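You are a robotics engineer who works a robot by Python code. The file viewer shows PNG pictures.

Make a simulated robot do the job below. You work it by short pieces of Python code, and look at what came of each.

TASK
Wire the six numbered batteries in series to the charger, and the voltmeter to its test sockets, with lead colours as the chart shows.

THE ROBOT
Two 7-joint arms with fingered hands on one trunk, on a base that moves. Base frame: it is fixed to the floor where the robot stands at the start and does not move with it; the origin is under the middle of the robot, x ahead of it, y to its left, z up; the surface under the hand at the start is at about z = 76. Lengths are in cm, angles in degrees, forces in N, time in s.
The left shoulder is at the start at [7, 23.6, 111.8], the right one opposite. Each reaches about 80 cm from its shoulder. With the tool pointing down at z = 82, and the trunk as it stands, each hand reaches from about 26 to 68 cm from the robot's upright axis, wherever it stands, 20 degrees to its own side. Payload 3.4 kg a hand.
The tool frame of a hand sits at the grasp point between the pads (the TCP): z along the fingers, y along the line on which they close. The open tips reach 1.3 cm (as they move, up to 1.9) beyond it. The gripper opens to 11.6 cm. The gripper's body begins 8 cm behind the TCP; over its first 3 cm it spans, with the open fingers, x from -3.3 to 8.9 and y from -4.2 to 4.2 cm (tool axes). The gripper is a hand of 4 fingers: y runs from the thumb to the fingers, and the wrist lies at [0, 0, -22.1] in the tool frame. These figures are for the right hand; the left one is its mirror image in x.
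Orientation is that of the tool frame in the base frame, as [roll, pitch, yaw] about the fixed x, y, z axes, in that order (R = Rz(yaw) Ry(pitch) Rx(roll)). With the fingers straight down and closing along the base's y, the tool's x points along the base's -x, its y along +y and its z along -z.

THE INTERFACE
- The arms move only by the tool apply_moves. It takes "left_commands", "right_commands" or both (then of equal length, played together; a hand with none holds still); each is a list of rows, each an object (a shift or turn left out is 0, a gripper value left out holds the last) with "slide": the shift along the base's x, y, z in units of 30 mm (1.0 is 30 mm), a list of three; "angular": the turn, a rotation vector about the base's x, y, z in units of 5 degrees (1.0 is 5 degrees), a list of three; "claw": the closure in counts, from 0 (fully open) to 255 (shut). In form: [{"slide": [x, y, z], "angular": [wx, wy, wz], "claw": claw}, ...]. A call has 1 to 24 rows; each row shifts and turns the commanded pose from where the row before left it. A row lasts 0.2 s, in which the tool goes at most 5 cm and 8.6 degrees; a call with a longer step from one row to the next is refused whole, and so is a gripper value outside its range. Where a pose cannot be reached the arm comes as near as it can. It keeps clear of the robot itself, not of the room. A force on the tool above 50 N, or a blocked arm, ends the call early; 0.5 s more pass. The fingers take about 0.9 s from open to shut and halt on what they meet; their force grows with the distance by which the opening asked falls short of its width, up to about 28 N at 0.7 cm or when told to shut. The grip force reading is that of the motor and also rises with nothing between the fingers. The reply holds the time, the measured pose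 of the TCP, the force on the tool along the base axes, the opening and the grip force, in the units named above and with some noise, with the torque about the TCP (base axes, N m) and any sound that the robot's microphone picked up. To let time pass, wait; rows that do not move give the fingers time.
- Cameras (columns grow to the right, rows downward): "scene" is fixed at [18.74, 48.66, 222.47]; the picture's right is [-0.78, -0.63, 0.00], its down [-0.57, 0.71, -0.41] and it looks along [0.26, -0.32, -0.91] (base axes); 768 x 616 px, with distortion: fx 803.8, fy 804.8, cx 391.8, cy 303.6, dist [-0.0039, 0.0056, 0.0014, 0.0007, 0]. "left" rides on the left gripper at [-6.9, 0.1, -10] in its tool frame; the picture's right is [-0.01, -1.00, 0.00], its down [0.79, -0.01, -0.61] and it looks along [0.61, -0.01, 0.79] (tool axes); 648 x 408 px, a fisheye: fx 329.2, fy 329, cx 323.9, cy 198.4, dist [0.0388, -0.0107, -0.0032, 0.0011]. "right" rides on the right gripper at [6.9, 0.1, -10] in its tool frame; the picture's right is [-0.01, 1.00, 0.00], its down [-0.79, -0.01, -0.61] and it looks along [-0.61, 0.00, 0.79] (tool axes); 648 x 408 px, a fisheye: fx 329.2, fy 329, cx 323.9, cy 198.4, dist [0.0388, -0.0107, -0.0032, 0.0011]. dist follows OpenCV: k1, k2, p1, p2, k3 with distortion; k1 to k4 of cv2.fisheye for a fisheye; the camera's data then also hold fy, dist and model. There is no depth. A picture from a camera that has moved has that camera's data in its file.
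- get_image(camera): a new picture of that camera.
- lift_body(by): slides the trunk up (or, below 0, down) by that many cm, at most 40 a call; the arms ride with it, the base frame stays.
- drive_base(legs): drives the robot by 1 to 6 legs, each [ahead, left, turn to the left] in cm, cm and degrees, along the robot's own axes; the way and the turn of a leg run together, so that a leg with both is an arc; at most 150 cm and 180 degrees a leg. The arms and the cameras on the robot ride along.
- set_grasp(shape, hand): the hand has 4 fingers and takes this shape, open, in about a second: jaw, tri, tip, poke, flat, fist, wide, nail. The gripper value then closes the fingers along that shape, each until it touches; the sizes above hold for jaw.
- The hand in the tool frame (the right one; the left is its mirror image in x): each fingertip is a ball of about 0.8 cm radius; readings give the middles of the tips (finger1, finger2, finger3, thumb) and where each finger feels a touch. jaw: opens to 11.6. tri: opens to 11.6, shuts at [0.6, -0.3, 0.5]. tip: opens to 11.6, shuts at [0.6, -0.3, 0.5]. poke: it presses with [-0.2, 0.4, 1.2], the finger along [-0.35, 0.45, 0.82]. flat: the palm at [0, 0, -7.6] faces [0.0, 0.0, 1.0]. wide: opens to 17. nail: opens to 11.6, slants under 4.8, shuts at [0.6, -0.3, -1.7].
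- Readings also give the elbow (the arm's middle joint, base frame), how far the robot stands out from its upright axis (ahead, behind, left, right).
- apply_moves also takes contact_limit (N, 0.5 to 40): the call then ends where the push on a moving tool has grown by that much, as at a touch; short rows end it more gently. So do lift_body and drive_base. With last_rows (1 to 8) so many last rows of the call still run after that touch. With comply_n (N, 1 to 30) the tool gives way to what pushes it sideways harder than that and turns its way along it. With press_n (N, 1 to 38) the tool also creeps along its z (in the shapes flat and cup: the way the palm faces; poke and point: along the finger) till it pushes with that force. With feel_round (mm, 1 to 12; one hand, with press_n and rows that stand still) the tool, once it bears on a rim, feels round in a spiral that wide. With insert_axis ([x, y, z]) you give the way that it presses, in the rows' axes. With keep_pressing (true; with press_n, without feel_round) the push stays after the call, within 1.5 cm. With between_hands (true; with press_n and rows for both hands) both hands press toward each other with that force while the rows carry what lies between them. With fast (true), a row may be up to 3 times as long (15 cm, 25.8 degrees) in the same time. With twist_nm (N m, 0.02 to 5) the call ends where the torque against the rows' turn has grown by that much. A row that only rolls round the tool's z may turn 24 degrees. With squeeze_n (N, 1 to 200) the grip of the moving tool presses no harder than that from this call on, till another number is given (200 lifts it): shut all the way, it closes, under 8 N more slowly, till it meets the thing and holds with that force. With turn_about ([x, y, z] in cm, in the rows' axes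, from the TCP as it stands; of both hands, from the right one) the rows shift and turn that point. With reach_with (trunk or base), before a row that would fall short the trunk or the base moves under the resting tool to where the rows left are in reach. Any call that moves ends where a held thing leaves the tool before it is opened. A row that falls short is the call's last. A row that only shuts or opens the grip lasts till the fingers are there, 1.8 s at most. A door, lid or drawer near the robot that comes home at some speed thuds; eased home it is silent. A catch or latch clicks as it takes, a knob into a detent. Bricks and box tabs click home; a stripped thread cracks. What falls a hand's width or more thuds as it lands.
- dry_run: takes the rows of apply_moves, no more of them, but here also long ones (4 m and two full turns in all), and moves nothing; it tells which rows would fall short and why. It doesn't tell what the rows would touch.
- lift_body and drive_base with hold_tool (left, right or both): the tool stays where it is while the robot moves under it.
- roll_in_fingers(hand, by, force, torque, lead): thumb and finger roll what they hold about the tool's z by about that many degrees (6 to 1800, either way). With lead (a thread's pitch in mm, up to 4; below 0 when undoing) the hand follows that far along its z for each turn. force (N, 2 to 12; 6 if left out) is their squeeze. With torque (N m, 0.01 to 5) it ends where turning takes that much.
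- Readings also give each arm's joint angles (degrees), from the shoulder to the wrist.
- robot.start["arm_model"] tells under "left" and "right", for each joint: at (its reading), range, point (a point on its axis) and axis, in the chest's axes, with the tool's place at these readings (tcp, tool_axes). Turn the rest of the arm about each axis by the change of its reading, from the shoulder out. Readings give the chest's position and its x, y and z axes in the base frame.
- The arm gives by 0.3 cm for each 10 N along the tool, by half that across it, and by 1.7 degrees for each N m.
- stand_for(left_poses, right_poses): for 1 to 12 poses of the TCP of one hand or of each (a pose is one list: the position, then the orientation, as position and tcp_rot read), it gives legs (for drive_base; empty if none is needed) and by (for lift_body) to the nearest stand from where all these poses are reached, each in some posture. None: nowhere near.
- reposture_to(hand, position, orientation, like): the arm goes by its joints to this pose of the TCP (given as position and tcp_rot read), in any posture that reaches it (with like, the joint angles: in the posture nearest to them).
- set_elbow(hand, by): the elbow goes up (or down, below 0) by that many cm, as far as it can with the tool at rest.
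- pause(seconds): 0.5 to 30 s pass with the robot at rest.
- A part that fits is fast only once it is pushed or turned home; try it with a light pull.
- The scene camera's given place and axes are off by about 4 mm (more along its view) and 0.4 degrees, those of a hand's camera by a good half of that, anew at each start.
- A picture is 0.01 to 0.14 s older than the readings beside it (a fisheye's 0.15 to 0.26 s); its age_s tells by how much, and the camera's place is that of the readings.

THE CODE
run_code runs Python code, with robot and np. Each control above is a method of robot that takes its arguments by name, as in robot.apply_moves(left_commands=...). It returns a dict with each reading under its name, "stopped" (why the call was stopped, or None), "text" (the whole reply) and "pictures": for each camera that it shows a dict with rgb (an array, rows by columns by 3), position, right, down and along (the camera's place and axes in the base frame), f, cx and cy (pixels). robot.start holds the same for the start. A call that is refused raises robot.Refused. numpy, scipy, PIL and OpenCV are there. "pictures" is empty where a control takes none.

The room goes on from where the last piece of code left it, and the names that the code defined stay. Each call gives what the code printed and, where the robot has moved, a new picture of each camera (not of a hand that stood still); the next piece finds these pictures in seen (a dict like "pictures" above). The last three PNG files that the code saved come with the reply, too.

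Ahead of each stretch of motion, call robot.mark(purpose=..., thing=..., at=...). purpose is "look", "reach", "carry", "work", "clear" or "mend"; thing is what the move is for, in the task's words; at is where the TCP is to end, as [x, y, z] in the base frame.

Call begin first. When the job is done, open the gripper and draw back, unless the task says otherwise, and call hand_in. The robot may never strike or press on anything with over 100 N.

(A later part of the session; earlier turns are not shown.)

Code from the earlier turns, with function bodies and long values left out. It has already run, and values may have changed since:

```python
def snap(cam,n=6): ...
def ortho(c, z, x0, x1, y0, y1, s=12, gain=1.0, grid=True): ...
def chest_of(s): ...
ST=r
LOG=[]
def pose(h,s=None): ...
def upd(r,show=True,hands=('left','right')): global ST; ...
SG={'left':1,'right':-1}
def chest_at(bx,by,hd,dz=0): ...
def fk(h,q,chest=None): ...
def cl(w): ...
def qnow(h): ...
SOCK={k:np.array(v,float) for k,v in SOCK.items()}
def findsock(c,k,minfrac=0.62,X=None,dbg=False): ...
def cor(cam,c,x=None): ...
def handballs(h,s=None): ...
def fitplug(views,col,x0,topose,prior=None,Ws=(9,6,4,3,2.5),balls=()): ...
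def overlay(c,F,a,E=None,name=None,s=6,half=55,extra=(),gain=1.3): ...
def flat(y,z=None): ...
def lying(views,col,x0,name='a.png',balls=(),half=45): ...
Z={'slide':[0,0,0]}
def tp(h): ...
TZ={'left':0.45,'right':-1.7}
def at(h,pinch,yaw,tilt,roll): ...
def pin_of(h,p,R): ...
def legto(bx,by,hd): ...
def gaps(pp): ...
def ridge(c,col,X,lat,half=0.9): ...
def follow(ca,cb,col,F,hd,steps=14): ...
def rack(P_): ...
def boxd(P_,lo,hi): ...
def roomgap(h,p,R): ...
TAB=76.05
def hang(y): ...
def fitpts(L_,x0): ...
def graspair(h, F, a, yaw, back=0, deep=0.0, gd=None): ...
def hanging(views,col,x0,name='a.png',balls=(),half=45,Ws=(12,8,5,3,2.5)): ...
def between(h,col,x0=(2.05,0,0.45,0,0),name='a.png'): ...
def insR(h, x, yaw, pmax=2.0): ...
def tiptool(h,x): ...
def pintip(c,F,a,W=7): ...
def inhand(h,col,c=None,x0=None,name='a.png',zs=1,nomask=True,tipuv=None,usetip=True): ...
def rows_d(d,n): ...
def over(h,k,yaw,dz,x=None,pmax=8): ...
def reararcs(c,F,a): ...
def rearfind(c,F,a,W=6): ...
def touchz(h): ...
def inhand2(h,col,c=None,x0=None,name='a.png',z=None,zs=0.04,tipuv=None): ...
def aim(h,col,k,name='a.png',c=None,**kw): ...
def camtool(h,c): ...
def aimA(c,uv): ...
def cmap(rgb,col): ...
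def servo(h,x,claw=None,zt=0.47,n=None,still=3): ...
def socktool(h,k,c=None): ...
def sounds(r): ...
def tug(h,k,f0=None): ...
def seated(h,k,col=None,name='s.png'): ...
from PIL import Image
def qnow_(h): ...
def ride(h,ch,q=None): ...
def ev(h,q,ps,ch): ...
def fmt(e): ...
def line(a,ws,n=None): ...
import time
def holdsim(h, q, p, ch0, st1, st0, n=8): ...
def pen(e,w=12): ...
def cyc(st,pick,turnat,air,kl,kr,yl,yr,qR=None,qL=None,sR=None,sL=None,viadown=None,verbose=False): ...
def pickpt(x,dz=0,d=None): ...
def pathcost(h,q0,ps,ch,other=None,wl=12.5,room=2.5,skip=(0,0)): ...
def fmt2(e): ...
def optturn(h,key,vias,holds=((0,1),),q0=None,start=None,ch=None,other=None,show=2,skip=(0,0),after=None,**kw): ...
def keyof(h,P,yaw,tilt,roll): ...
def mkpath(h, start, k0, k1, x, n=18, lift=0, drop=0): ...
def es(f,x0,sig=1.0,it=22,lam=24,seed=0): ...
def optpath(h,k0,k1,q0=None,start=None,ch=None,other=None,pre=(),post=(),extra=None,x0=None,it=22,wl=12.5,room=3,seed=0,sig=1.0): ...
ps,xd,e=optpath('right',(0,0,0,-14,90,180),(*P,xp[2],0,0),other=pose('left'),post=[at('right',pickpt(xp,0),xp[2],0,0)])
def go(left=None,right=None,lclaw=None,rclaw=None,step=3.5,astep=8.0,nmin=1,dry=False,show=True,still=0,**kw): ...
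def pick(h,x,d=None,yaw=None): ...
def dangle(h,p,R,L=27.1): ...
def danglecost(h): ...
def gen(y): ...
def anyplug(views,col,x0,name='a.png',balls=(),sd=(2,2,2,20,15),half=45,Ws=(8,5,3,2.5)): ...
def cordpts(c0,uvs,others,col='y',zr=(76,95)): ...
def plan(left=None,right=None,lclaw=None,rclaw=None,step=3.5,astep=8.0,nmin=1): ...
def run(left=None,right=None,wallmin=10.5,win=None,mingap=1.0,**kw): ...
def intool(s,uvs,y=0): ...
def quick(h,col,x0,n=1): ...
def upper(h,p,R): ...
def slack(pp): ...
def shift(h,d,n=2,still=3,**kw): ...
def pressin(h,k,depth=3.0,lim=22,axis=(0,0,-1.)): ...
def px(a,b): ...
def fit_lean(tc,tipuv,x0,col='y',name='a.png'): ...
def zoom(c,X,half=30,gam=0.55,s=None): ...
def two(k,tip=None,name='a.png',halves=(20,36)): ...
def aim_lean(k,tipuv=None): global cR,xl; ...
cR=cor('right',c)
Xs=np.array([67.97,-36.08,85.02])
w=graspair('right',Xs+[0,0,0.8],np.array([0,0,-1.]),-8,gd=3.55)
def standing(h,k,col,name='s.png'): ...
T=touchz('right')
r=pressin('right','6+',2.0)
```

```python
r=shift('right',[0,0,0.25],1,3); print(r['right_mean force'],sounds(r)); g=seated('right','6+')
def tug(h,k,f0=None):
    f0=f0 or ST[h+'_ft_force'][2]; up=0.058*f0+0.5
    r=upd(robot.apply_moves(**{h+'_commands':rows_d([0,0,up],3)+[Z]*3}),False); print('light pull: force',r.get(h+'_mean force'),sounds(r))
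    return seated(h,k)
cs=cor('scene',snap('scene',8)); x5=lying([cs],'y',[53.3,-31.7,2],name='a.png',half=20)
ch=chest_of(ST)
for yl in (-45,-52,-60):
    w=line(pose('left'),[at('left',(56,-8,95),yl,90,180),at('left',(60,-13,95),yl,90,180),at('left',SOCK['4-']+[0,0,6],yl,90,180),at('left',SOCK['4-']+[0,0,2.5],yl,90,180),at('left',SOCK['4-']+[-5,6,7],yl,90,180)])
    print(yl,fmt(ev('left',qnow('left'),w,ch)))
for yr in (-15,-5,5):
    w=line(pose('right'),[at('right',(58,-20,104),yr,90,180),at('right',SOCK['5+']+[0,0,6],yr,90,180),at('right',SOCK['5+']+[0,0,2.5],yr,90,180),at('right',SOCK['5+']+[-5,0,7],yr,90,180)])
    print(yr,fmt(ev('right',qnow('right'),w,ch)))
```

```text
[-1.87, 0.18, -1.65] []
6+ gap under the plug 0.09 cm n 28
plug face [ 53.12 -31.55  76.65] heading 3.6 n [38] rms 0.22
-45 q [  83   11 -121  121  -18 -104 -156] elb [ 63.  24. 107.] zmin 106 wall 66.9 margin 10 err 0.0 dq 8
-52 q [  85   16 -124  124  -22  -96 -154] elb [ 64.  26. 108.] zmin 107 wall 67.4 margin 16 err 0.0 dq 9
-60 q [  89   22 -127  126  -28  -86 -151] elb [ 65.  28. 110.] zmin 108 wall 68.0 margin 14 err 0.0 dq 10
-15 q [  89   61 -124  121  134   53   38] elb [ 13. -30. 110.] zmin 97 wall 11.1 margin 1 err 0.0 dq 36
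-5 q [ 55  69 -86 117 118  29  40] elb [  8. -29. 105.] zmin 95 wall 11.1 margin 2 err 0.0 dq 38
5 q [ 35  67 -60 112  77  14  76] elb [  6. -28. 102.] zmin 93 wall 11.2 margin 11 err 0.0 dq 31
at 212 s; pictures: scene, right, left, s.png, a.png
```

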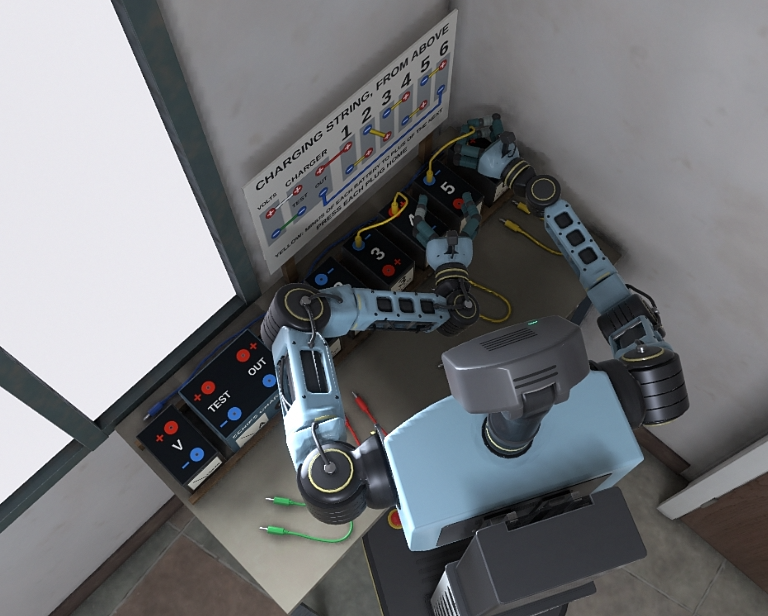

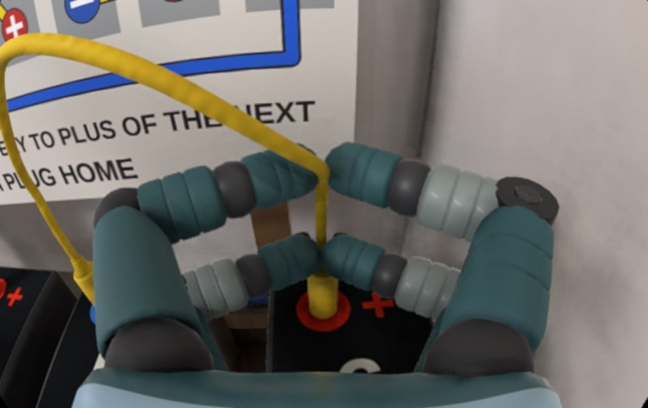

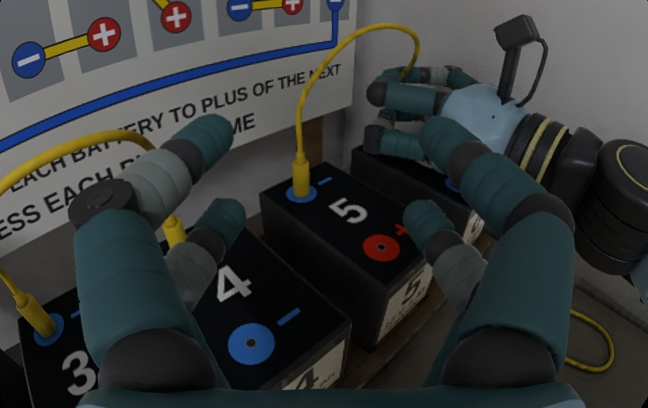

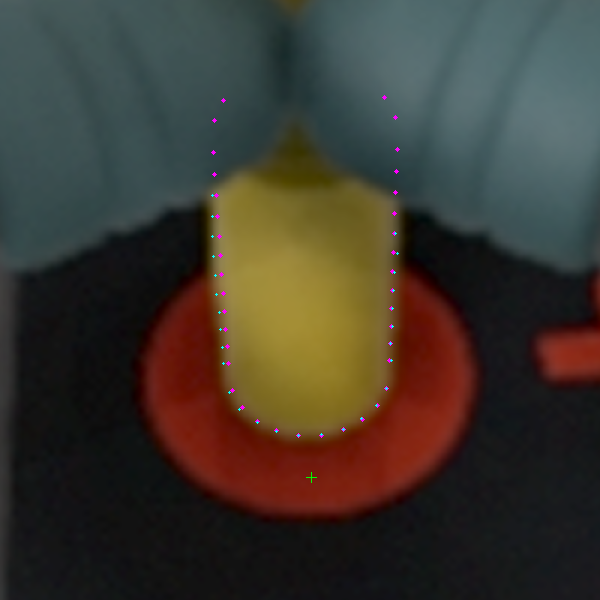

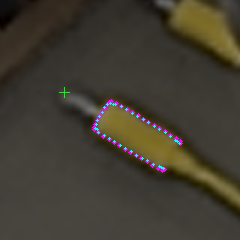

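```python
robot.mark(purpose='clear',thing='yellow plug in 6+',at=[62,-33,95])
p_,R_=pose('right')
r=upd(robot.apply_moves(right_commands=[{'claw':cl(2.3)}]),False)
wr=[(p_-R_[:,2]*4+[0,0,0.2],R_),at('right',(61,-32,92.5),-8,90,180)]
wl=[at('left',(59,-12,93),-50,90,180),at('left',(59,-5,95),-52,90,180)]
r=run(wl,wr,lclaw=cl(3.0),step=2.5)
print([round(roomgap('right',r_[0]+[-9*u,0,0],r_[1]),1) for r_ in [pose('right')] for u in (0,0.5,1)])
r=upd(robot.drive_base(legs=[legto(11,21,-34)])); print(r['robot x, y, heading'])
```

```text
left q [  92   26 -126  133  -22  -94 -154] elb [ 66.  30. 111.] elb zmin 108 wall(elb,wrist) 67.1 42.4 wrist zmin 94 margin 11 err 0.0 dq 7
 right q [ 38  56 -54  98 118  11  35] elb [ 10. -27.  99.] elb zmin 92 wall(elb,wrist) 14.1 11.3 wrist zmin 91 margin 46 err 0.0 dq 13
 rows 6 hand gap 8.5
t 214.3 stopped: None
  left p [58.41, -4.83, 96.79] rot [-19.0, 89.9, -71.0] F [0.3, 0.1, -0.5] T [-0.03, 0.03, 0.01] w 3.05 gf 0.1
     q [91.2, 24.9, -124.9, 132.3, -22.2, -94.3, -154.4] elb [65.91, 29.49, 111.08] tips [[-1.93, 2.35, 0.51], [1.91, 2.34, 0.36], [1.95, -2.16, 0.37], [-1.87, -2.32, 0.43]]
  right p [62.48, -32.27, 94.48] rot [-161.0, -89.9, -27.1] F [-0.3, -0.1, 0.4] T [-0.01, 0.05, 0.0] w 2.32 gf 0.0
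     q [36.5, 55.7, -53.2, 98.8, 119.1, 10.9, 32.9] elb [10.3, -26.76, 99.23] tips [[1.88, 2.04, -1.68], [-1.9, 1.98, -1.74], [-1.87, -1.95, -1.66], [1.85, -2.03, -1.75]]
    left joints allow a turn about the tool's z of: [60.0, -360.0]
    right joints allow a turn about the tool's z of: [190.0, -230.0]
    stands out: [65.1, 26.3, 39.9, 52.5]
    chest position: [20.22, 20.57, 112.15]
[5.8, 5.4, 5.1]
t 215.8 stopped: None
  left p [49.23, -4.77, 97.03] rot [11.8, 89.8, -40.1] F [0.6, 0.3, -0.1] T [0.03, -0.02, 0.0] w 3.05 gf 0.0
     q [91.2, 24.8, -124.8, 132.3, -22.1, -94.4, -154.5] elb [56.74, 29.79, 111.04] tips [[-1.93, 2.35, 0.51], [1.91, 2.34, 0.36], [1.95, -2.16, 0.37], [-1.87, -2.32, 0.43]]
  right p [53.3, -32.1, 94.52] rot [-162.9, -90.0, -25.3] F [-0.2, -0.1, 0.8] T [0.01, -0.01, -0.02] w 2.32 gf 0.1
     q [36.3, 55.7, -53.0, 98.8, 118.9, 10.8, 33.0] elb [1.49, -26.59, 99.38] tips [[1.88, 2.04, -1.68], [-1.9, 1.98, -1.74], [-1.87, -1.95, -1.66], [1.85, -2.03, -1.75]]
    stands out: [65.0, 26.3, 39.8, 52.6]
    chest position: [10.97, 20.71, 111.99]
[10.66, 20.69, -34.0]
at 216 s; pictures: scene, right, left
```

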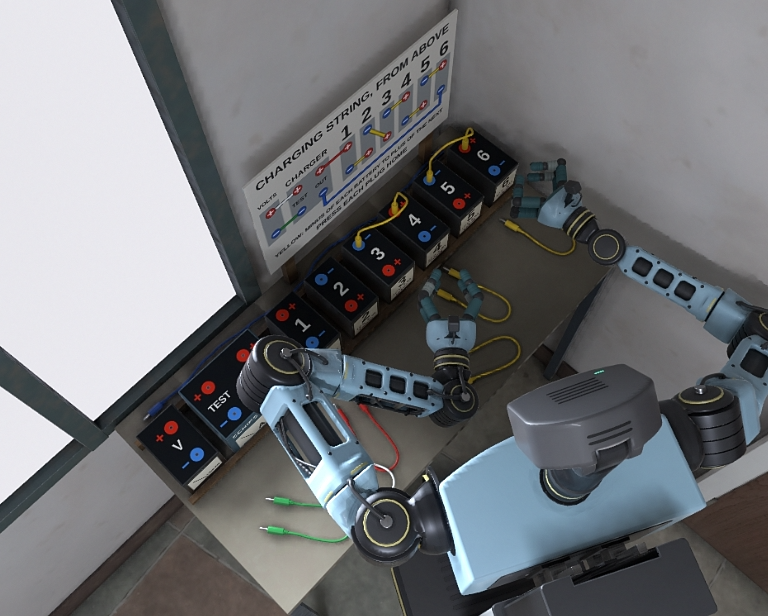

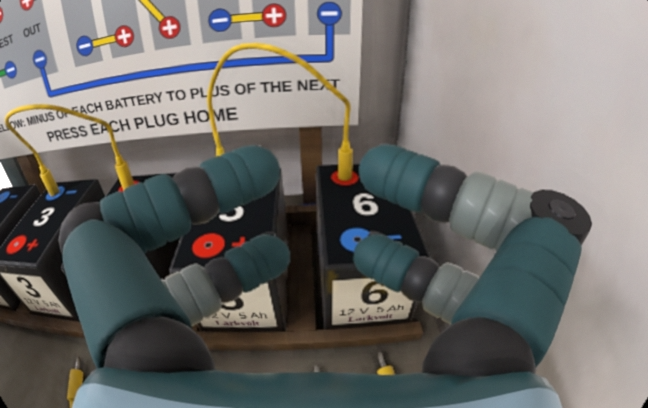

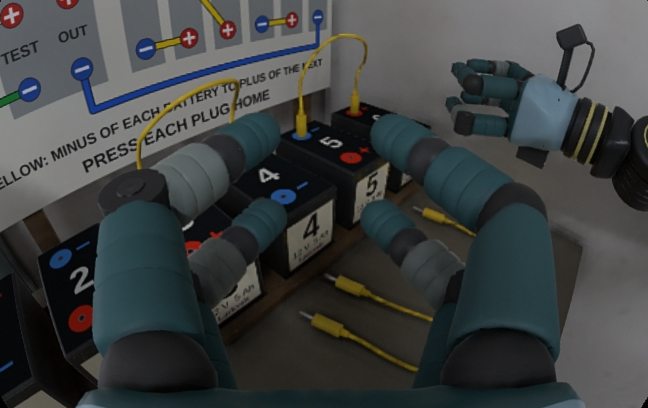

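```python
TZ['right']=-1.55; PD=1.75
def pickpt(x,dz=0,d=None): F,a=flat(x); P_=F-a*(d or PD); P_[2]=TAB+0.85+dz; return P_
xp=x5; P=pickpt(xp,4.0); best_=None
for seed,x0 in enumerate([np.zeros(12),xd]):
    ps_,x_,e_=optpath('right',(0,0,0,-8,90,180),(*P,xp[2],0,0),other=pose('left'),post=[at('right',pickpt(xp,0),xp[2],0,0)],x0=x0,seed=seed,it=20)
    c_=pen(e_,12.5)+0.5*e_['ln']+0.3*e_['turn']+0.05*e_['tot']+max(0,3-e_['room'])*20
    if best_ is None or c_<best_[0]: best_=(c_,ps_,x_,e_)
ps=best_[1]
for p_,R_ in ps[1::2]: print(pin_of('right',p_,R_).round(1),'wrist',(p_-22.1*R_[:,2]).round(1),'cam',(p_+R_@[6.9,0,-10]).round(1),'room %.1f'%roomgap('right',p_,R_))
```

```text
right 92 q [  71   19  -80   40   75  -79 -107] elb [ 21. -22. 104.] zmin 99 wall 13.1 margin 31 err 0.0 dq 12 len 18 turn 197 room 4.0 gap 13.9 [ 0.3  1.2 -0.7 -0.1 -0.4 -0.8 -0.6  0.7  3.  -0.7 -0.2  0.1]
right 99 q [  69   19  -73   40   70  -81 -107] elb [ 21. -22. 103.] zmin 96 wall 13.2 margin 29 err 0.0 dq 17 len 22 turn 204 room 4.2 gap 13.9 [-0.8  0.5 -0.6  0.2  1.6 -1.4 -1.   0.7  2.  -1.   0.2  1.6]
[ 51.9 -31.   89.9] wrist [ 32.  -31.2  95.4] cam [ 44.9 -27.4  99.2] room 6.0
[ 52.1 -30.1  87.5] wrist [ 33.6 -32.1  96.7] cam [ 45.2 -24.4  95.9] room 5.2
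[ 52.2 -29.2  85.9] wrist [ 35.9 -32.   98.3] cam [ 44.7 -22.6  93. ] room 4.5
[ 52.3 -28.5  85. ] wrist [ 38.5 -31.5 100.1] cam [ 43.9 -22.2  91.2] room 4.1
[ 52.4 -28.1  84.5] wrist [ 41.2 -31.1 101.7] cam [ 43.1 -22.8  90.6] room 4.1
[ 52.3 -28.2  84.1] wrist [ 43.7 -31.  102.7] cam [ 42.6 -24.4  90.5] room 4.1
[ 52.1 -28.9  83.4] wrist [ 45.9 -31.1 102.9] cam [ 42.2 -26.7  90.3] room 4.1
[ 51.8 -30.1  82.3] wrist [ 47.7 -31.3 102.5] cam [ 42.2 -29.3  89.8] room 4.8
[ 51.4 -31.7  80.9] wrist [ 49.5 -31.8 101.4] cam [ 42.6 -32.2  89.4] room 3.9
at 216 s; pictures: none, as the robot has not moved
```

```python
robot.mark(purpose='reach',thing='yellow lead for 4- to 5+',at=ps[-1][0].round(1).tolist())
r=run(right=ps,rclaw=cl(2.3),astep=8.4,still=2)
cr=cor('right',snap('right',5))
xq=lying([cr],'y',xp,name='a.png',balls=handballs('right'),half=60); print(xq-xp)
```

```text
right q [  75   22  -81   46   77  -83 -104] elb [ 20. -23. 106.] elb zmin 99 wall(elb,wrist) 13.2 11.1 wrist zmin 95 margin 32 err 0.0 dq 9
 rows 24 hand gap 13.9
  midway elbow [7.64, -27.63, 101.03] q [54.0, 47.3, -60.5, 85.0, 87.2, -47.2, -25.0]
t 222.6 stopped: None
  right p [49.79, -31.73, 79.18] rot [180.0, 0.0, -176.5] F [-0.8, 0.6, 0.7] T [0.01, 0.0, -0.02] w 2.32 gf 0.0
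     q [74.9, 22.6, -79.6, 46.8, 76.7, -83.6, -103.8] elb [20.15, -23.47, 105.67] tips [[1.88, 2.04, -1.68], [-1.9, 1.98, -1.74], [-1.87, -1.95, -1.66], [1.85, -2.03, -1.75]]
    left_mean force: [-0.09, -0.14, -0.05]
    right_mean force: [-0.41, -0.48, 0.1]
    right joints allow a turn about the tool's z of: [280.0, -60.0]
    stands out: [68.2, 26.3, 39.9, 38.2]
    chest position: [11.27, 20.7, 112.02]
plug face [ 53.09 -31.51  76.65] heading 4.1 n [38] rms 0.19
[-0.04  0.04  0.5 ]
at 223 s; pictures: scene, right, left, a.png
```

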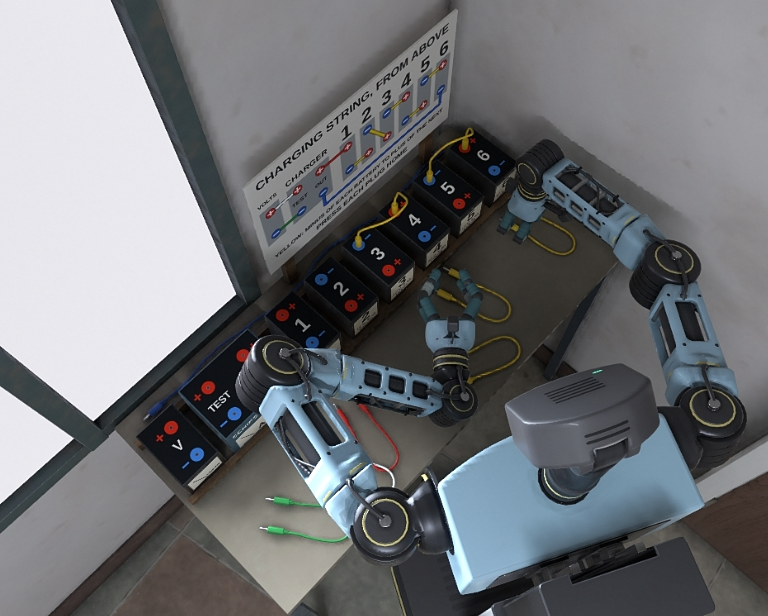

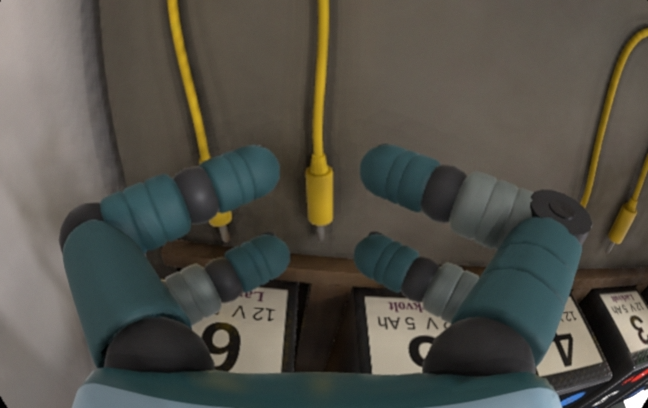

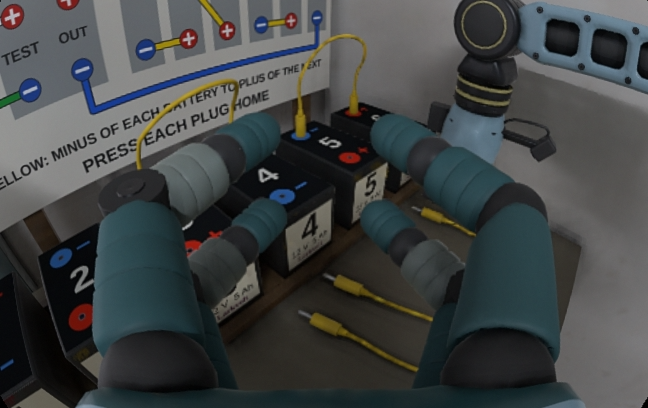

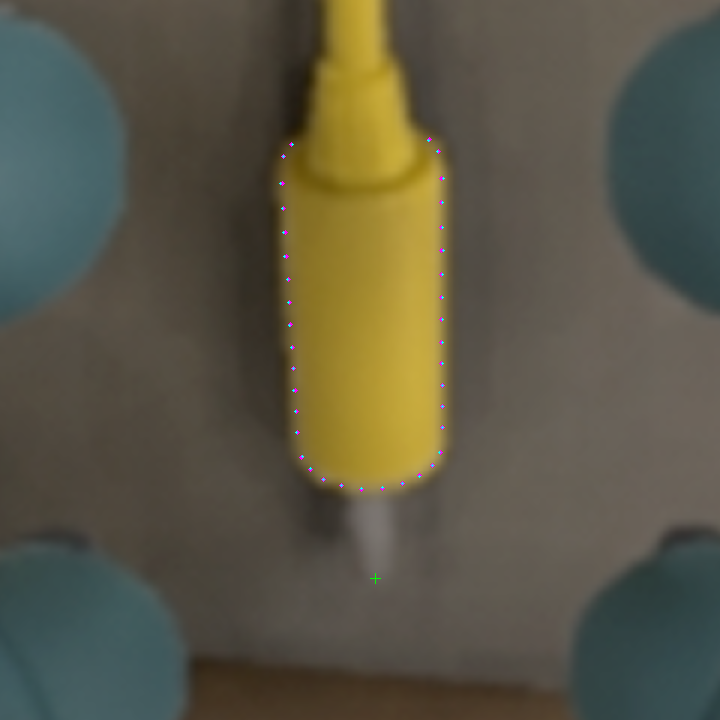

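```python
def pairs(h,s=None):
    t=np.array((s or ST)[h+'_fingertips']); fr=t[:,0]*SG[h]>0; return round(float(np.ptp(t[fr,1])),2),round(float(np.ptp(t[~fr,1])),2)
def planup(h,x,end,post,x0=None,seeds=(0,),**kw):
    sp=at(h,pickpt(x,0),x[2],0,0); up=at(h,pickpt(x,4),x[2],0,0); q0=ev(h,qnow(h),line(pose(h),[sp,up]),chest_of(ST))['q']; o='left' if h=='right' else 'right'; b=None
    for sd in seeds:
        ps_,x_,e_=optpath(h,(0,0,0,x[2],0,0),end,q0=q0,start=up,other=pose(o),post=post,extra=danglecost(h),x0=x0,seed=sd,it=18,sig=0.8,**kw)
        c_=pen(e_,12.5)+0.5*e_['ln']+0.3*e_['turn']+0.05*e_['tot']+max(0,3-e_['room'])*20
        if b is None or c_<b[0]: b=(c_,ps_,x_,e_)
    return b[1],b[2]
def danglecost(h):
    def f(a,e):
        D=np.array([dangle(h,*x,L=28.8) for x in a]); Q=rack(D); P_=np.array([pin_of(h,*x) for x in a])
        return 10*np.max(np.minimum(np.maximum(Q[:,0]-56,0),np.maximum(88-Q[:,2],0)))+5*max(0,85-P_[len(a)//4:,2].min())+3*max(0,P_[:,2].max()-P_[-1,2]-1)
    return f
end=(54,-23,107,0,70,160)
psu,xu=planup('right',xq,end,[at('right',(57,-27,99),-3,90,180),at('right',SOCK['5+']+[0,0,5],-3,90,180),at('right',SOCK['5+']+[0,0,2],-3,90,180)],x0=np.r_[-0.8,0.5,1,0,0,0,-0.6,0.7,2,0.5,0.1,0],seeds=(0,1))
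for p_,R_ in psu[1::2]: print(pin_of('right',p_,R_).round(1),'wrist',(p_-22.1*R_[:,2]).round(1),'cam',(p_+R_@[6.9,0,-10]).round(1),'dangle',dangle('right',p_,R_,28.8).round(1))
def pick(h,x,d=None,yaw=None):
    yaw=x[2] if yaw is None else yaw
    r=go(**{h:[at(h,pickpt(x,0.2,d),yaw,0,0)]},step=1.6,show=False)
    r=upd(robot.apply_moves(**{h+'_commands':[Z]*3},press_n=3),False); print('on table z',r[h+'_position'],r[h+'_ft_force'])
    r=upd(robot.apply_moves(**{h+'_commands':[{'claw':255}]+[Z]*3},press_n=3,squeeze_n=5),False); print('shut',r[h+'_position'],pairs(h),r.get(h+'_touch'),r[h+'_gripper_force'])
    return r
robot.mark(purpose='reach',thing='yellow lead for 4- to 5+',at=at('right',pickpt(xq,0),xq[2],0,0)[0].round(1).tolist())
r=pick('right',xq)
if pairs('right')[0]>2.0:
    robot.mark(purpose='carry',thing='yellow lead for 4- to 5+',at=psu[-1][0].round(1).tolist())
    r=upd(robot.apply_moves(right_commands=rows_d([0,0,4],5)),False); print(pairs('right'),r.get('right_touch'),r['right_fingertips'])
```

```text
right 131 q [ 31  27 -42  81  33   0  97] elb [ 10. -20.  92.] zmin 92 wall 12.6 margin 28 err 0.0 dq 13 len 68 turn 201 room 3.5 gap 5.0 [ 0.4  3.7  2.   0.8 -2.7 -2.9 -0.  -0.   2.9 -0.1  1.1  0. ]
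right 128 q [ 31  27 -42  81  32   0  97] elb [ 10. -20.  92.] zmin 92 wall 12.6 margin 30 err 0.0 dq 14 len 63 turn 204 room 3.1 gap 4.7 [ 0.4  3.4  1.8  0.5 -0.3 -2.9  0.6 -0.   1.2 -0.5  0.8 -0.4]
[ 52.5 -27.6  82.9] wrist [ 49.8 -26.9 103.3] cam [ 43.6 -25.6  90.9] dangle [ 44.4 -25.1  54.5]
[ 53.4 -23.7  86. ] wrist [ 49.1 -22.9 106.1] cam [ 44.7 -19.6  93.4] dangle [ 46.6 -19.2  57.1]
[ 53.9 -20.5  90.6] wrist [ 46.9 -20.6 110. ] cam [ 45.4 -14.9  97.3] dangle [ 48.9 -14.2  61.5]
[ 54.  -18.1  96.4] wrist [ 43.6 -19.9 114.1] cam [ 45.8 -11.9 102.9] dangle [ 50.9 -10.2  67.9]
[ 53.7 -16.8 102.2] wrist [ 40.2 -20.5 117.3] cam [ 45.9 -10.6 109.2] dangle [52.6 -7.6 75.4]
[ 53.5 -16.7 106.7] wrist [ 37.5 -21.3 118.9] cam [ 46.1 -11.2 114.7] dangle [54.1 -6.8 82.2]
[ 53.4 -17.9 108.9] wrist [ 35.9 -22.  119. ] cam [ 46.7 -13.3 118. ] dangle [55.8 -8.1 86.7]
[ 53.6 -20.2 108.7] wrist [ 35.2 -22.3 117.8] cam [ 47.8 -16.4 118.7] dangle [ 58.2 -11.3  88.3]
[ 54. -23. 107.] wrist [ 35.3 -22.4 115.7] cam [ 48.9 -20.  117.7] dangle [ 60.8 -16.   87.8]
on table z [49.27, -31.94, 75.4] [0.3, 0.2, -0.7]
shut [49.31, -31.89, 75.38] (2.22, 1.29) [None, [-1.88, 0.58, -1.47], [-1.94, -0.62, -1.48], None] 4.9
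(2.22, 1.29) [None, [-1.93, 0.69, -1.4], [-1.84, -0.54, -1.39], None] [[1.92, 0.73, -1.77], [-1.87, 1.09, -1.65], [-1.91, -1.13, -1.72], [1.85, -0.56, -1.79]]
at 228 s; pictures: scene, right
```

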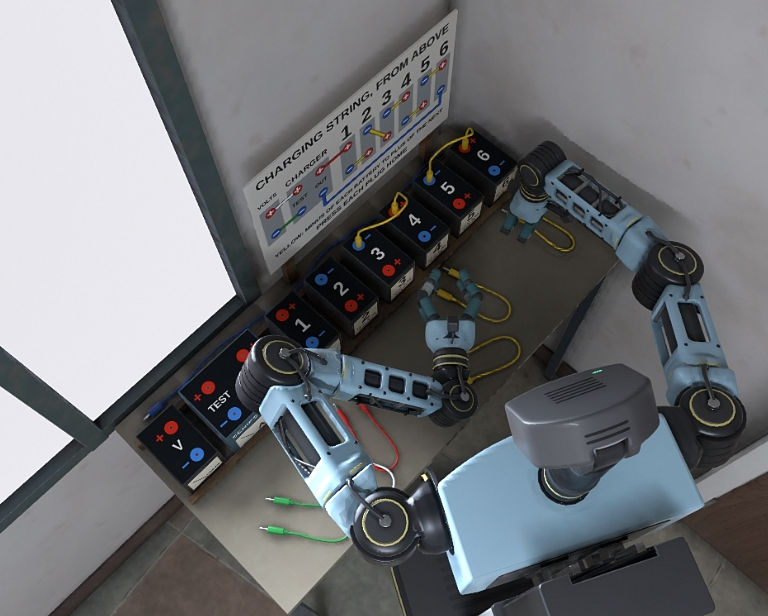

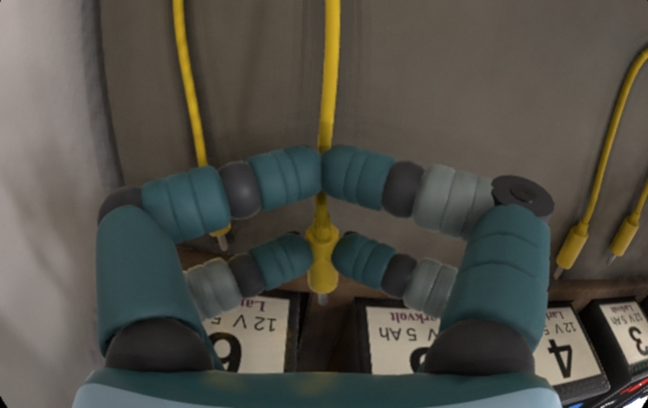

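```python
r=run(right=psu,astep=8.4,still=4); print(pairs('right'),sounds(r))
cL=cor('left',snap('left',3)); cR=cor('right',snap('right',3)); cs=cor('scene',snap('scene',3))
```

```text
right q [ 54  44 -39 112  52 -53  89] elb [  9. -28. 102.] elb zmin 102 wall(elb,wrist) 13.0 12.6 wrist zmin 101 margin 29 err 0.0 dq 14
 rows 21 hand gap 4.6
  midway elbow [12.67, -27.57, 105.62] q [69.5, 39.9, -52.5, 103.4, 80.1, -69.5, 12.1]
t 233.7 stopped: None
  right p [56.09, -22.2, 108.41] rot [137.0, -62.4, 46.4] F [0.5, -0.5, 0.8] T [0.04, -0.04, 0.0] w 0.0 gf 5.4
     q [54.4, 44.3, -39.5, 111.7, 51.9, -52.5, 89.7] elb [8.58, -27.33, 101.76] tips [[1.92, 0.55, -1.81], [-1.91, 0.7, -1.84], [-1.93, -0.66, -1.91], [1.89, -0.53, -1.71]]
    left_mean force: [-0.03, 0.06, -0.01]
    right_mean force: [0.33, -0.57, -0.34]
    right joints allow a turn about the tool's z of: [130.0, -360.0]
    stands out: [62.8, 26.3, 39.9, 49.2]
    chest position: [11.19, 20.65, 112.02]
    heard: thud, thud
(1.36, 1.08) ['heard: thud, thud']
at 234 s; pictures: scene, right
```

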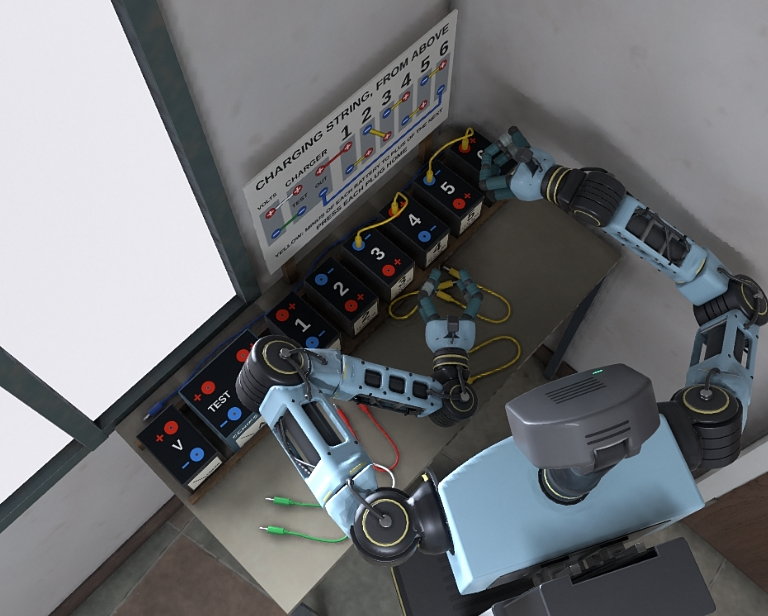

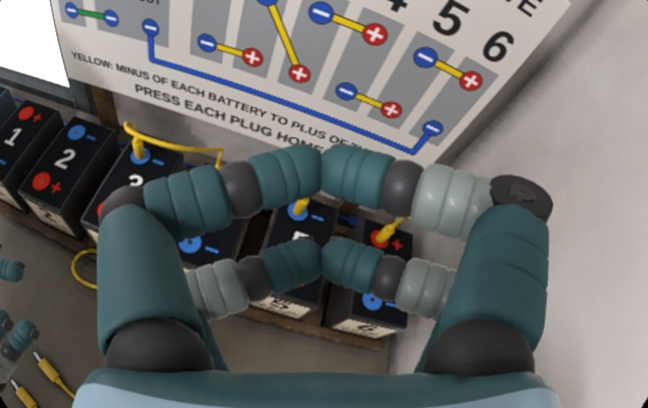

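```python
for L_ in LOG[-7:]:
    p_,R_=pose('right',L_); print(L_['time'],p_,'tilt %.0f'%np.degrees(np.arccos(np.clip(-R_[2,2],-1,1))),pairs('right',L_),L_['right_fingertips'],L_.get('right_touch'),L_['right_gripper_force'],L_['right_ft_force'],sounds(L_),L_['stopped'])
for L_ in LOG[:8]:
    print(L_['time'],L_['right_shape'],L_['right_position'],pairs('right',L_),L_['right_fingertips'],L_.get('right_touch'),L_['right_gripper_force'],L_['right_ft_force'],L_['right_width'])
cs=cor('scene',snap('scene',8)); im=ortho(cs,TAB+0.6,30,66,-30,14,s=22,gain=1.6); (im if isinstance(im,Image.Image) else Image.fromarray(im)).save('o.png')
cL=cor('left',snap('left',5)); Image.fromarray((255*(cL['rgb']/255.)**0.7).astype(np.uint8)).resize((1296,816),Image.LANCZOS).save('l.png')
```

```text
222.6 [ 49.79 -31.73  79.18] tilt 0 (3.93, 4.07) [[1.88, 2.04, -1.68], [-1.9, 1.98, -1.74], [-1.87, -1.95, -1.66], [1.85, -2.03, -1.75]] None 0.0 [-0.8, 0.6, 0.7] [] None
223.6 [ 49.34 -31.82  75.71] tilt 0 (3.93, 4.07) [[1.88, 2.04, -1.68], [-1.9, 1.98, -1.74], [-1.87, -1.95, -1.66], [1.85, -2.03, -1.75]] None 0.1 [0.2, 0.0, 0.4] [] None
224.7 [ 49.27 -31.94  75.4 ] tilt 0 (3.93, 4.07) [[1.88, 2.04, -1.68], [-1.9, 1.98, -1.74], [-1.87, -1.95, -1.66], [1.85, -2.03, -1.75]] None 0.1 [0.3, 0.2, -0.7] [] None
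226.6 [ 49.31 -31.89  75.38] tilt 0 (2.22, 1.29) [[1.92, 0.73, -1.77], [-1.87, 1.09, -1.65], [-1.91, -1.13, -1.72], [1.85, -0.56, -1.79]] [None, [-1.88, 0.58, -1.47], [-1.94, -0.62, -1.48], None] 4.9 [-0.7, 0.6, 2.1] [] None
228.1 [ 49.35 -32.01  78.92] tilt 0 (2.22, 1.29) [[1.92, 0.73, -1.77], [-1.87, 1.09, -1.65], [-1.91, -1.13, -1.72], [1.85, -0.56, -1.79]] [None, [-1.93, 0.69, -1.4], [-1.84, -0.54, -1.39], None] 5.0 [0.5, -0.2, -0.9] [] None
231.0 [ 54.31 -14.05 103.34] tilt 47 (2.22, 1.29) [[1.92, 0.73, -1.77], [-1.87, 1.09, -1.65], [-1.91, -1.13, -1.72], [1.85, -0.56, -1.79]] [None, [-1.85, 0.43, -1.38], [-1.96, -0.51, -1.38], None] 5.0 [0.0, -0.8, -0.4] [] None
233.7 [ 56.09 -22.2  108.41] tilt 70 (1.36, 1.08) [[1.92, 0.55, -1.81], [-1.91, 0.7, -1.84], [-1.93, -0.66, -1.91], [1.89, -0.53, -1.71]] None 5.4 [0.5, -0.5, 0.8] ['heard: thud, thud'] None
3.3 jaw [48.33, -8.14, 113.04] (13.27, 13.17) [[1.97, 6.58, 0.48], [-1.88, 6.66, 0.53], [-1.85, -6.61, 0.5], [1.9, -6.59, 0.48]] None 0.1 [-0.1, 0.5, 0.6] 11.6
4.2 jaw [48.33, -8.13, 113.04] (13.27, 13.17) [[1.97, 6.58, 0.48], [-1.88, 6.66, 0.53], [-1.85, -6.61, 0.5], [1.9, -6.59, 0.48]] None 0.0 [0.3, -0.2, -0.3] 11.6
5.1 nail [48.33, -8.13, 113.04] (13.27, 13.17) [[1.97, 6.58, 0.48], [-1.88, 6.66, 0.53], [-1.85, -6.61, 0.5], [1.9, -6.59, 0.48]] None 0.1 [0.1, -0.8, -0.1] 11.6
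10.9 nail [38.98, 10.59, 88.37] (3.96, 3.95) [[1.9, 1.98, -1.69], [-1.91, 1.97, -1.71], [-1.93, -1.99, -1.67], [1.9, -1.97, -1.69]] None 0.0 [0.8, -0.1, 0.0] 2.34
12.7 nail [48.89, 3.5, 88.46] (3.96, 3.95) [[1.9, 1.98, -1.69], [-1.91, 1.97, -1.71], [-1.93, -1.99, -1.67], [1.9, -1.97, -1.69]] None 0.0 [0.8, 0.3, 0.3] 2.34
14.4 nail [47.92, 6.89, 75.81] (3.96, 3.92) [[1.9, 1.98, -1.69], [-1.91, 1.97, -1.71], [-1.93, -1.99, -1.67], [1.92, -1.94, -1.72]] None 0.0 [-0.3, -0.2, 0.0] 2.3
15.5 nail [47.96, 6.83, 75.58] (3.96, 3.92) [[1.9, 1.98, -1.69], [-1.91, 1.97, -1.71], [-1.93, -1.99, -1.67], [1.92, -1.94, -1.72]] None 0.0 [0.1, 0.5, -0.2] 2.3
17.0 nail [47.97, 6.83, 75.56] (1.87, 1.21) [[1.93, 0.65, -1.84], [-1.84, 0.89, -1.87], [-1.92, -0.98, -1.77], [1.94, -0.56, -1.83]] [None, [-1.86, 0.54, -1.42], [-1.88, -0.44, -1.43], None] 5.1 [-0.3, 0.7, 2.2] 0.0
at 234 s; pictures: o.png, l.png
```

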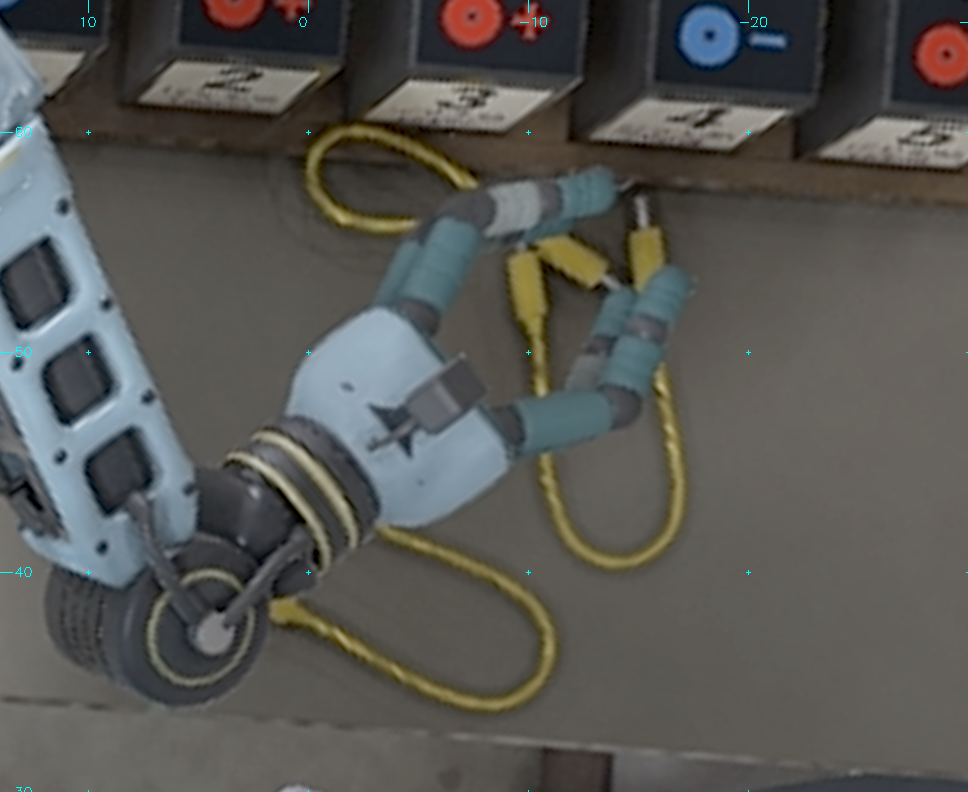

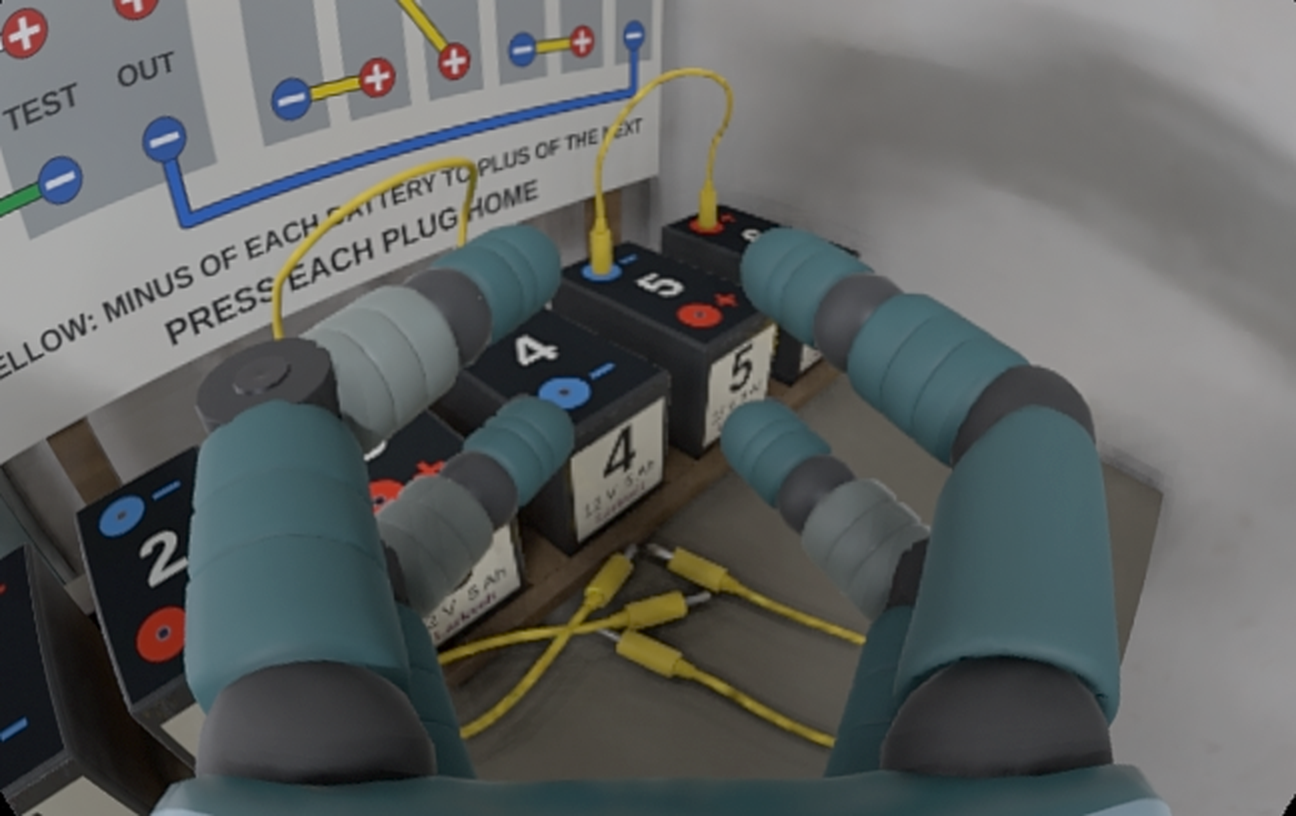

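```python
def u_(deg): return np.array([np.cos(np.radians(deg)),np.sin(np.radians(deg)),0])
def farpt(x,dz=0,d=4.5): return pickpt(x,dz,d)
def cycF(st,x,kl,kr,yl,yr,H,S,qL,qR,sL=None,sR=None,yH=None,verbose=False,Lwait=None):
    ch=chest_at(*st); sR=sR or fk('right',qR,ch)[:2]; sL=sL or fk('left',qL,ch)[:2]; th=x[2]; yH=th if yH is None else yH
    H=np.array(H,float); S=np.array(S,float); top=H+u_(yH)*5.3+[0,0,22.3]
    R=[line(sR,[at('right',farpt(x,14),th*0.7,25,180),at('right',farpt(x,4),th,0,180),at('right',farpt(x,0),th,0,180)])]
    R.append(line(R[-1][-1],[at('right',farpt(x,18),th,0,180),at('right',top,yH,0,180)]))
    R.append(line(R[-1][-1],[at('right',(top+S+[3,-12,0])/2+[3,-5,0],(yH-10)/2,0,180),at('right',S+[1.5,-8,-7],-10,0,180)]))
    R.append(line(R[-1][-1],[at('right',S+[-2,-12,-6],-8,40,180),at('right',S+[-4,-7,-9],yr,90,180),at('right',S+[1,-6,-9],yr,90,180)]))
    R.append(line(R[-1][-1],[at('right',SOCK[kr]+[0,0,7],yr,90,180),at('right',SOCK[kr]+[0,0,3],yr,90,180),at('right',SOCK[kr]+[-7,0,7],yr,90,180)]))
    L_=[line(sL,[Lwait or at('left',H-u_(yl)*8+[0,6,3],yl,90,180),at('left',H-u_(yl)*4,yl,90,180),at('left',H,yl,90,180)])]
    L_.append(line(L_[-1][-1],[at('left',S,yl,90,180)]))
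    L_.append(line(L_[-1][-1],[at('left',SOCK[kl]+[0,0,7],yl,90,180),at('left',SOCK[kl]+[0,0,3],yl,90,180),at('left',SOCK[kl]-u_(yl)*7+[0,0,7],yl,90,180)]))
    E=[];q=qR
    for w in R: e=ev('right',q,w,ch); q=e['q']; E.append(e)
    qRe=q; q=qL
    for w in L_: e=ev('left',q,w,ch); q=e['q']; E.append(e)
    if verbose:
        for e in E: print('    ',fmt(e))
    return sum(pen(e)+max(0,e['dq']-16) for e in E),E,(q,qRe,L_[-1][-1],R[-1][-1])
x2=np.array([44.1,0.55,65.]); res=[]; t0=time.time()
for bx in (-3,1,5,9):
  for by in (10,14,18,22):
    for hd in (-10,-18,-26,-34):
        for yl in (-35,-48):
            try: c_,E,_=cycF((bx,by,hd,0.3),x2,'4-','5+',yl,-3,(45,-7,86.7),(52,-12,103),qnow('left'),qnow('right'),yH=45)
            except Exception as ex: continue
            res.append((c_+0.3*np.hypot(bx-10.7,by-20.7),(bx,by,hd,yl),E))
res.sort(key=lambda x:x[0]); print(time.time()-t0)
for r_ in res[:4]:
    print('%.0f'%r_[0],r_[1]); [print('    ',fmt(e)) for e in r_[2]]
print([(round(r_[0]),r_[1]) for r_ in res[4:16]])
```

```text
19.83665657043457
138 (9, 22, -26, -48)
     q [ 55  28 -77 102  60 -91  69] elb [ 19. -21.  98.] zmin 98 wall 14.3 margin 19 err 0.0 dq 5
     q [  99   14  -70   78   94 -114   85] elb [ 27. -18. 117.] zmin 99 wall 20.0 margin 1 err 0.0 dq 8
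     q [ 88  22 -77  55  81 -99 106] elb [ 25. -21. 112.] zmin 112 wall 21.5 margin 2 err 0.0 dq 10
     q [ 13  48 -31 117 -19 -19 156] elb [  3. -23.  94.] zmin 94 wall 11.1 margin 13 err 0.0 dq 39
     q [ 15  48 -28 105 -16  -7 156] elb [  3. -23.  94.] zmin 92 wall 17.5 margin 16 err 0.0 dq 9
     q [  76    4 -125  108  -26  -93 -152] elb [ 49.  28. 104.] zmin 103 wall 72.4 margin 2 err 0.0 dq 7
     q [  94   11 -106  110   -5  -78 -164] elb [ 51.  30. 113.] zmin 106 wall 72.8 margin 8 err 0.0 dq 4
     q [  84   16 -117  102  -23  -71 -152] elb [ 52.  33. 108.] zmin 106 wall 73.4 margin 11 err 0.0 dq 11
162 (5, 22, -18, -48)
     q [ 53  34 -73 101  60 -91  69] elb [ 19. -21.  98.] zmin 98 wall 14.9 margin 20 err 0.0 dq 5
     q [  99   20  -71   76   93 -114   85] elb [ 27. -17. 117.] zmin 99 wall 20.1 margin 1 err 0.0 dq 9
     q [ 88  28 -77  53  81 -99 106] elb [ 25. -21. 112.] zmin 112 wall 21.8 margin 2 err 0.0 dq 11
     q [  8  52 -25 116 -26 -22 166] elb [  3. -24.  95.] zmin 95 wall 10.6 margin 1 err 0.0 dq 44
     q [  8  51 -19 104 -25  -8 166] elb [  3. -24.  95.] zmin 92 wall 16.7 margin 6 err 0.0 dq 9
     q [  78    0 -124  100  -26  -81 -149] elb [ 43.  32. 105.] zmin 105 wall 75.7 margin 11 err 0.0 dq 7
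     q [  96    4 -108   98   -5  -65 -160] elb [ 45.  33. 114.] zmin 106 wall 76.0 margin 12 err 0.0 dq 4
     q [  83    7 -116   88  -24  -59 -148] elb [ 45.  35. 108.] zmin 105 wall 73.0 margin 15 err 0.0 dq 13
208 (5, 18, -18, -48)
     q [ 55  28 -76 100  59 -92  74] elb [ 21. -23.  98.] zmin 98 wall 11.6 margin 19 err 0.0 dq 5
     q [  98   15  -69   75   92 -114   89] elb [ 28. -19. 117.] zmin 99 wall 18.3 margin 1 err 0.0 dq 9
     q [  87   27  -75   59   81 -100  113] elb [ 26. -24. 112.] zmin 112 wall 18.3 margin 1 err 0.0 dq 9
     q [ 10  49 -30 120 -28 -28 164] elb [  4. -27.  94.] zmin 94 wall 6.8 margin 4 err 0.0 dq 47
     q [  8  49 -23 109 -28 -15 166] elb [  3. -27.  94.] zmin 92 wall 13.3 margin 6 err 0.0 dq 9
     q [  79    6 -127  108  -29  -84 -149] elb [ 44.  31. 105.] zmin 105 wall 74.6 margin 8 err 0.0 dq 7
     q [  98   11 -110  108   -7  -67 -158] elb [ 46.  32. 115.] zmin 107 wall 75.0 margin 14 err 0.0 dq 4
     q [  86   14 -119   97  -26  -61 -147] elb [ 46.  34. 109.] zmin 106 wall 72.8 margin 17 err 0.0 dq 12
214 (1, 18, -18, -48)
     q [ 58  22 -76  89  61 -90  69] elb [ 20. -21.  99.] zmin 99 wall 11.9 margin 21 err 0.0 dq 5
     q [  99    7  -68   59   86 -114   80] elb [ 26. -16. 117.] zmin 100 wall 19.9 margin 1 err 0.0 dq 10
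     q [  80    6  -36   34   39 -107   96] elb [ 26. -16. 110.] zmin 110 wall 26.0 margin 2 err 0.8 dq 55
     q [  8  24 -16 111   4 -23 111] elb [  3. -18.  87.] zmin 87 wall 15.1 margin 7 err 0.0 dq 23
     q [ 12  34 -16 101  13 -13 112] elb [  3. -23.  90.] zmin 88 wall 17.8 margin 41 err 0.0 dq 10
     q [  81    9 -127  105  -30  -78 -145] elb [ 41.  32. 106.] zmin 106 wall 75.5 margin 10 err 0.0 dq 7
     q [ 101   12 -113  102   -7  -60 -154] elb [ 42.  33. 116.] zmin 108 wall 75.8 margin 18 err 0.0 dq 4
     q [  87   14 -119   90  -28  -55 -142] elb [ 42.  34. 109.] zmin 106 wall 71.8 margin 21 err 0.0 dq 13
[(223, (1, 18, -10, -48)), (228, (5, 18, -26, -48)), (233, (5, 22, -18, -35)), (237, (9, 18, -26, -48)), (241, (5, 22, -26, -48)), (242, (1, 18, -18, -35)), (249, (9, 22, -34, -48)), (259, (1, 18, -10, -35)), (274, (9, 18, -34, -48)), (282, (5, 18, -18, -35)), (303, (5, 14, -18, -48)), (305, (5, 18, -26, -35))]
at 234 s; pictures: none, as the robot has not moved
```

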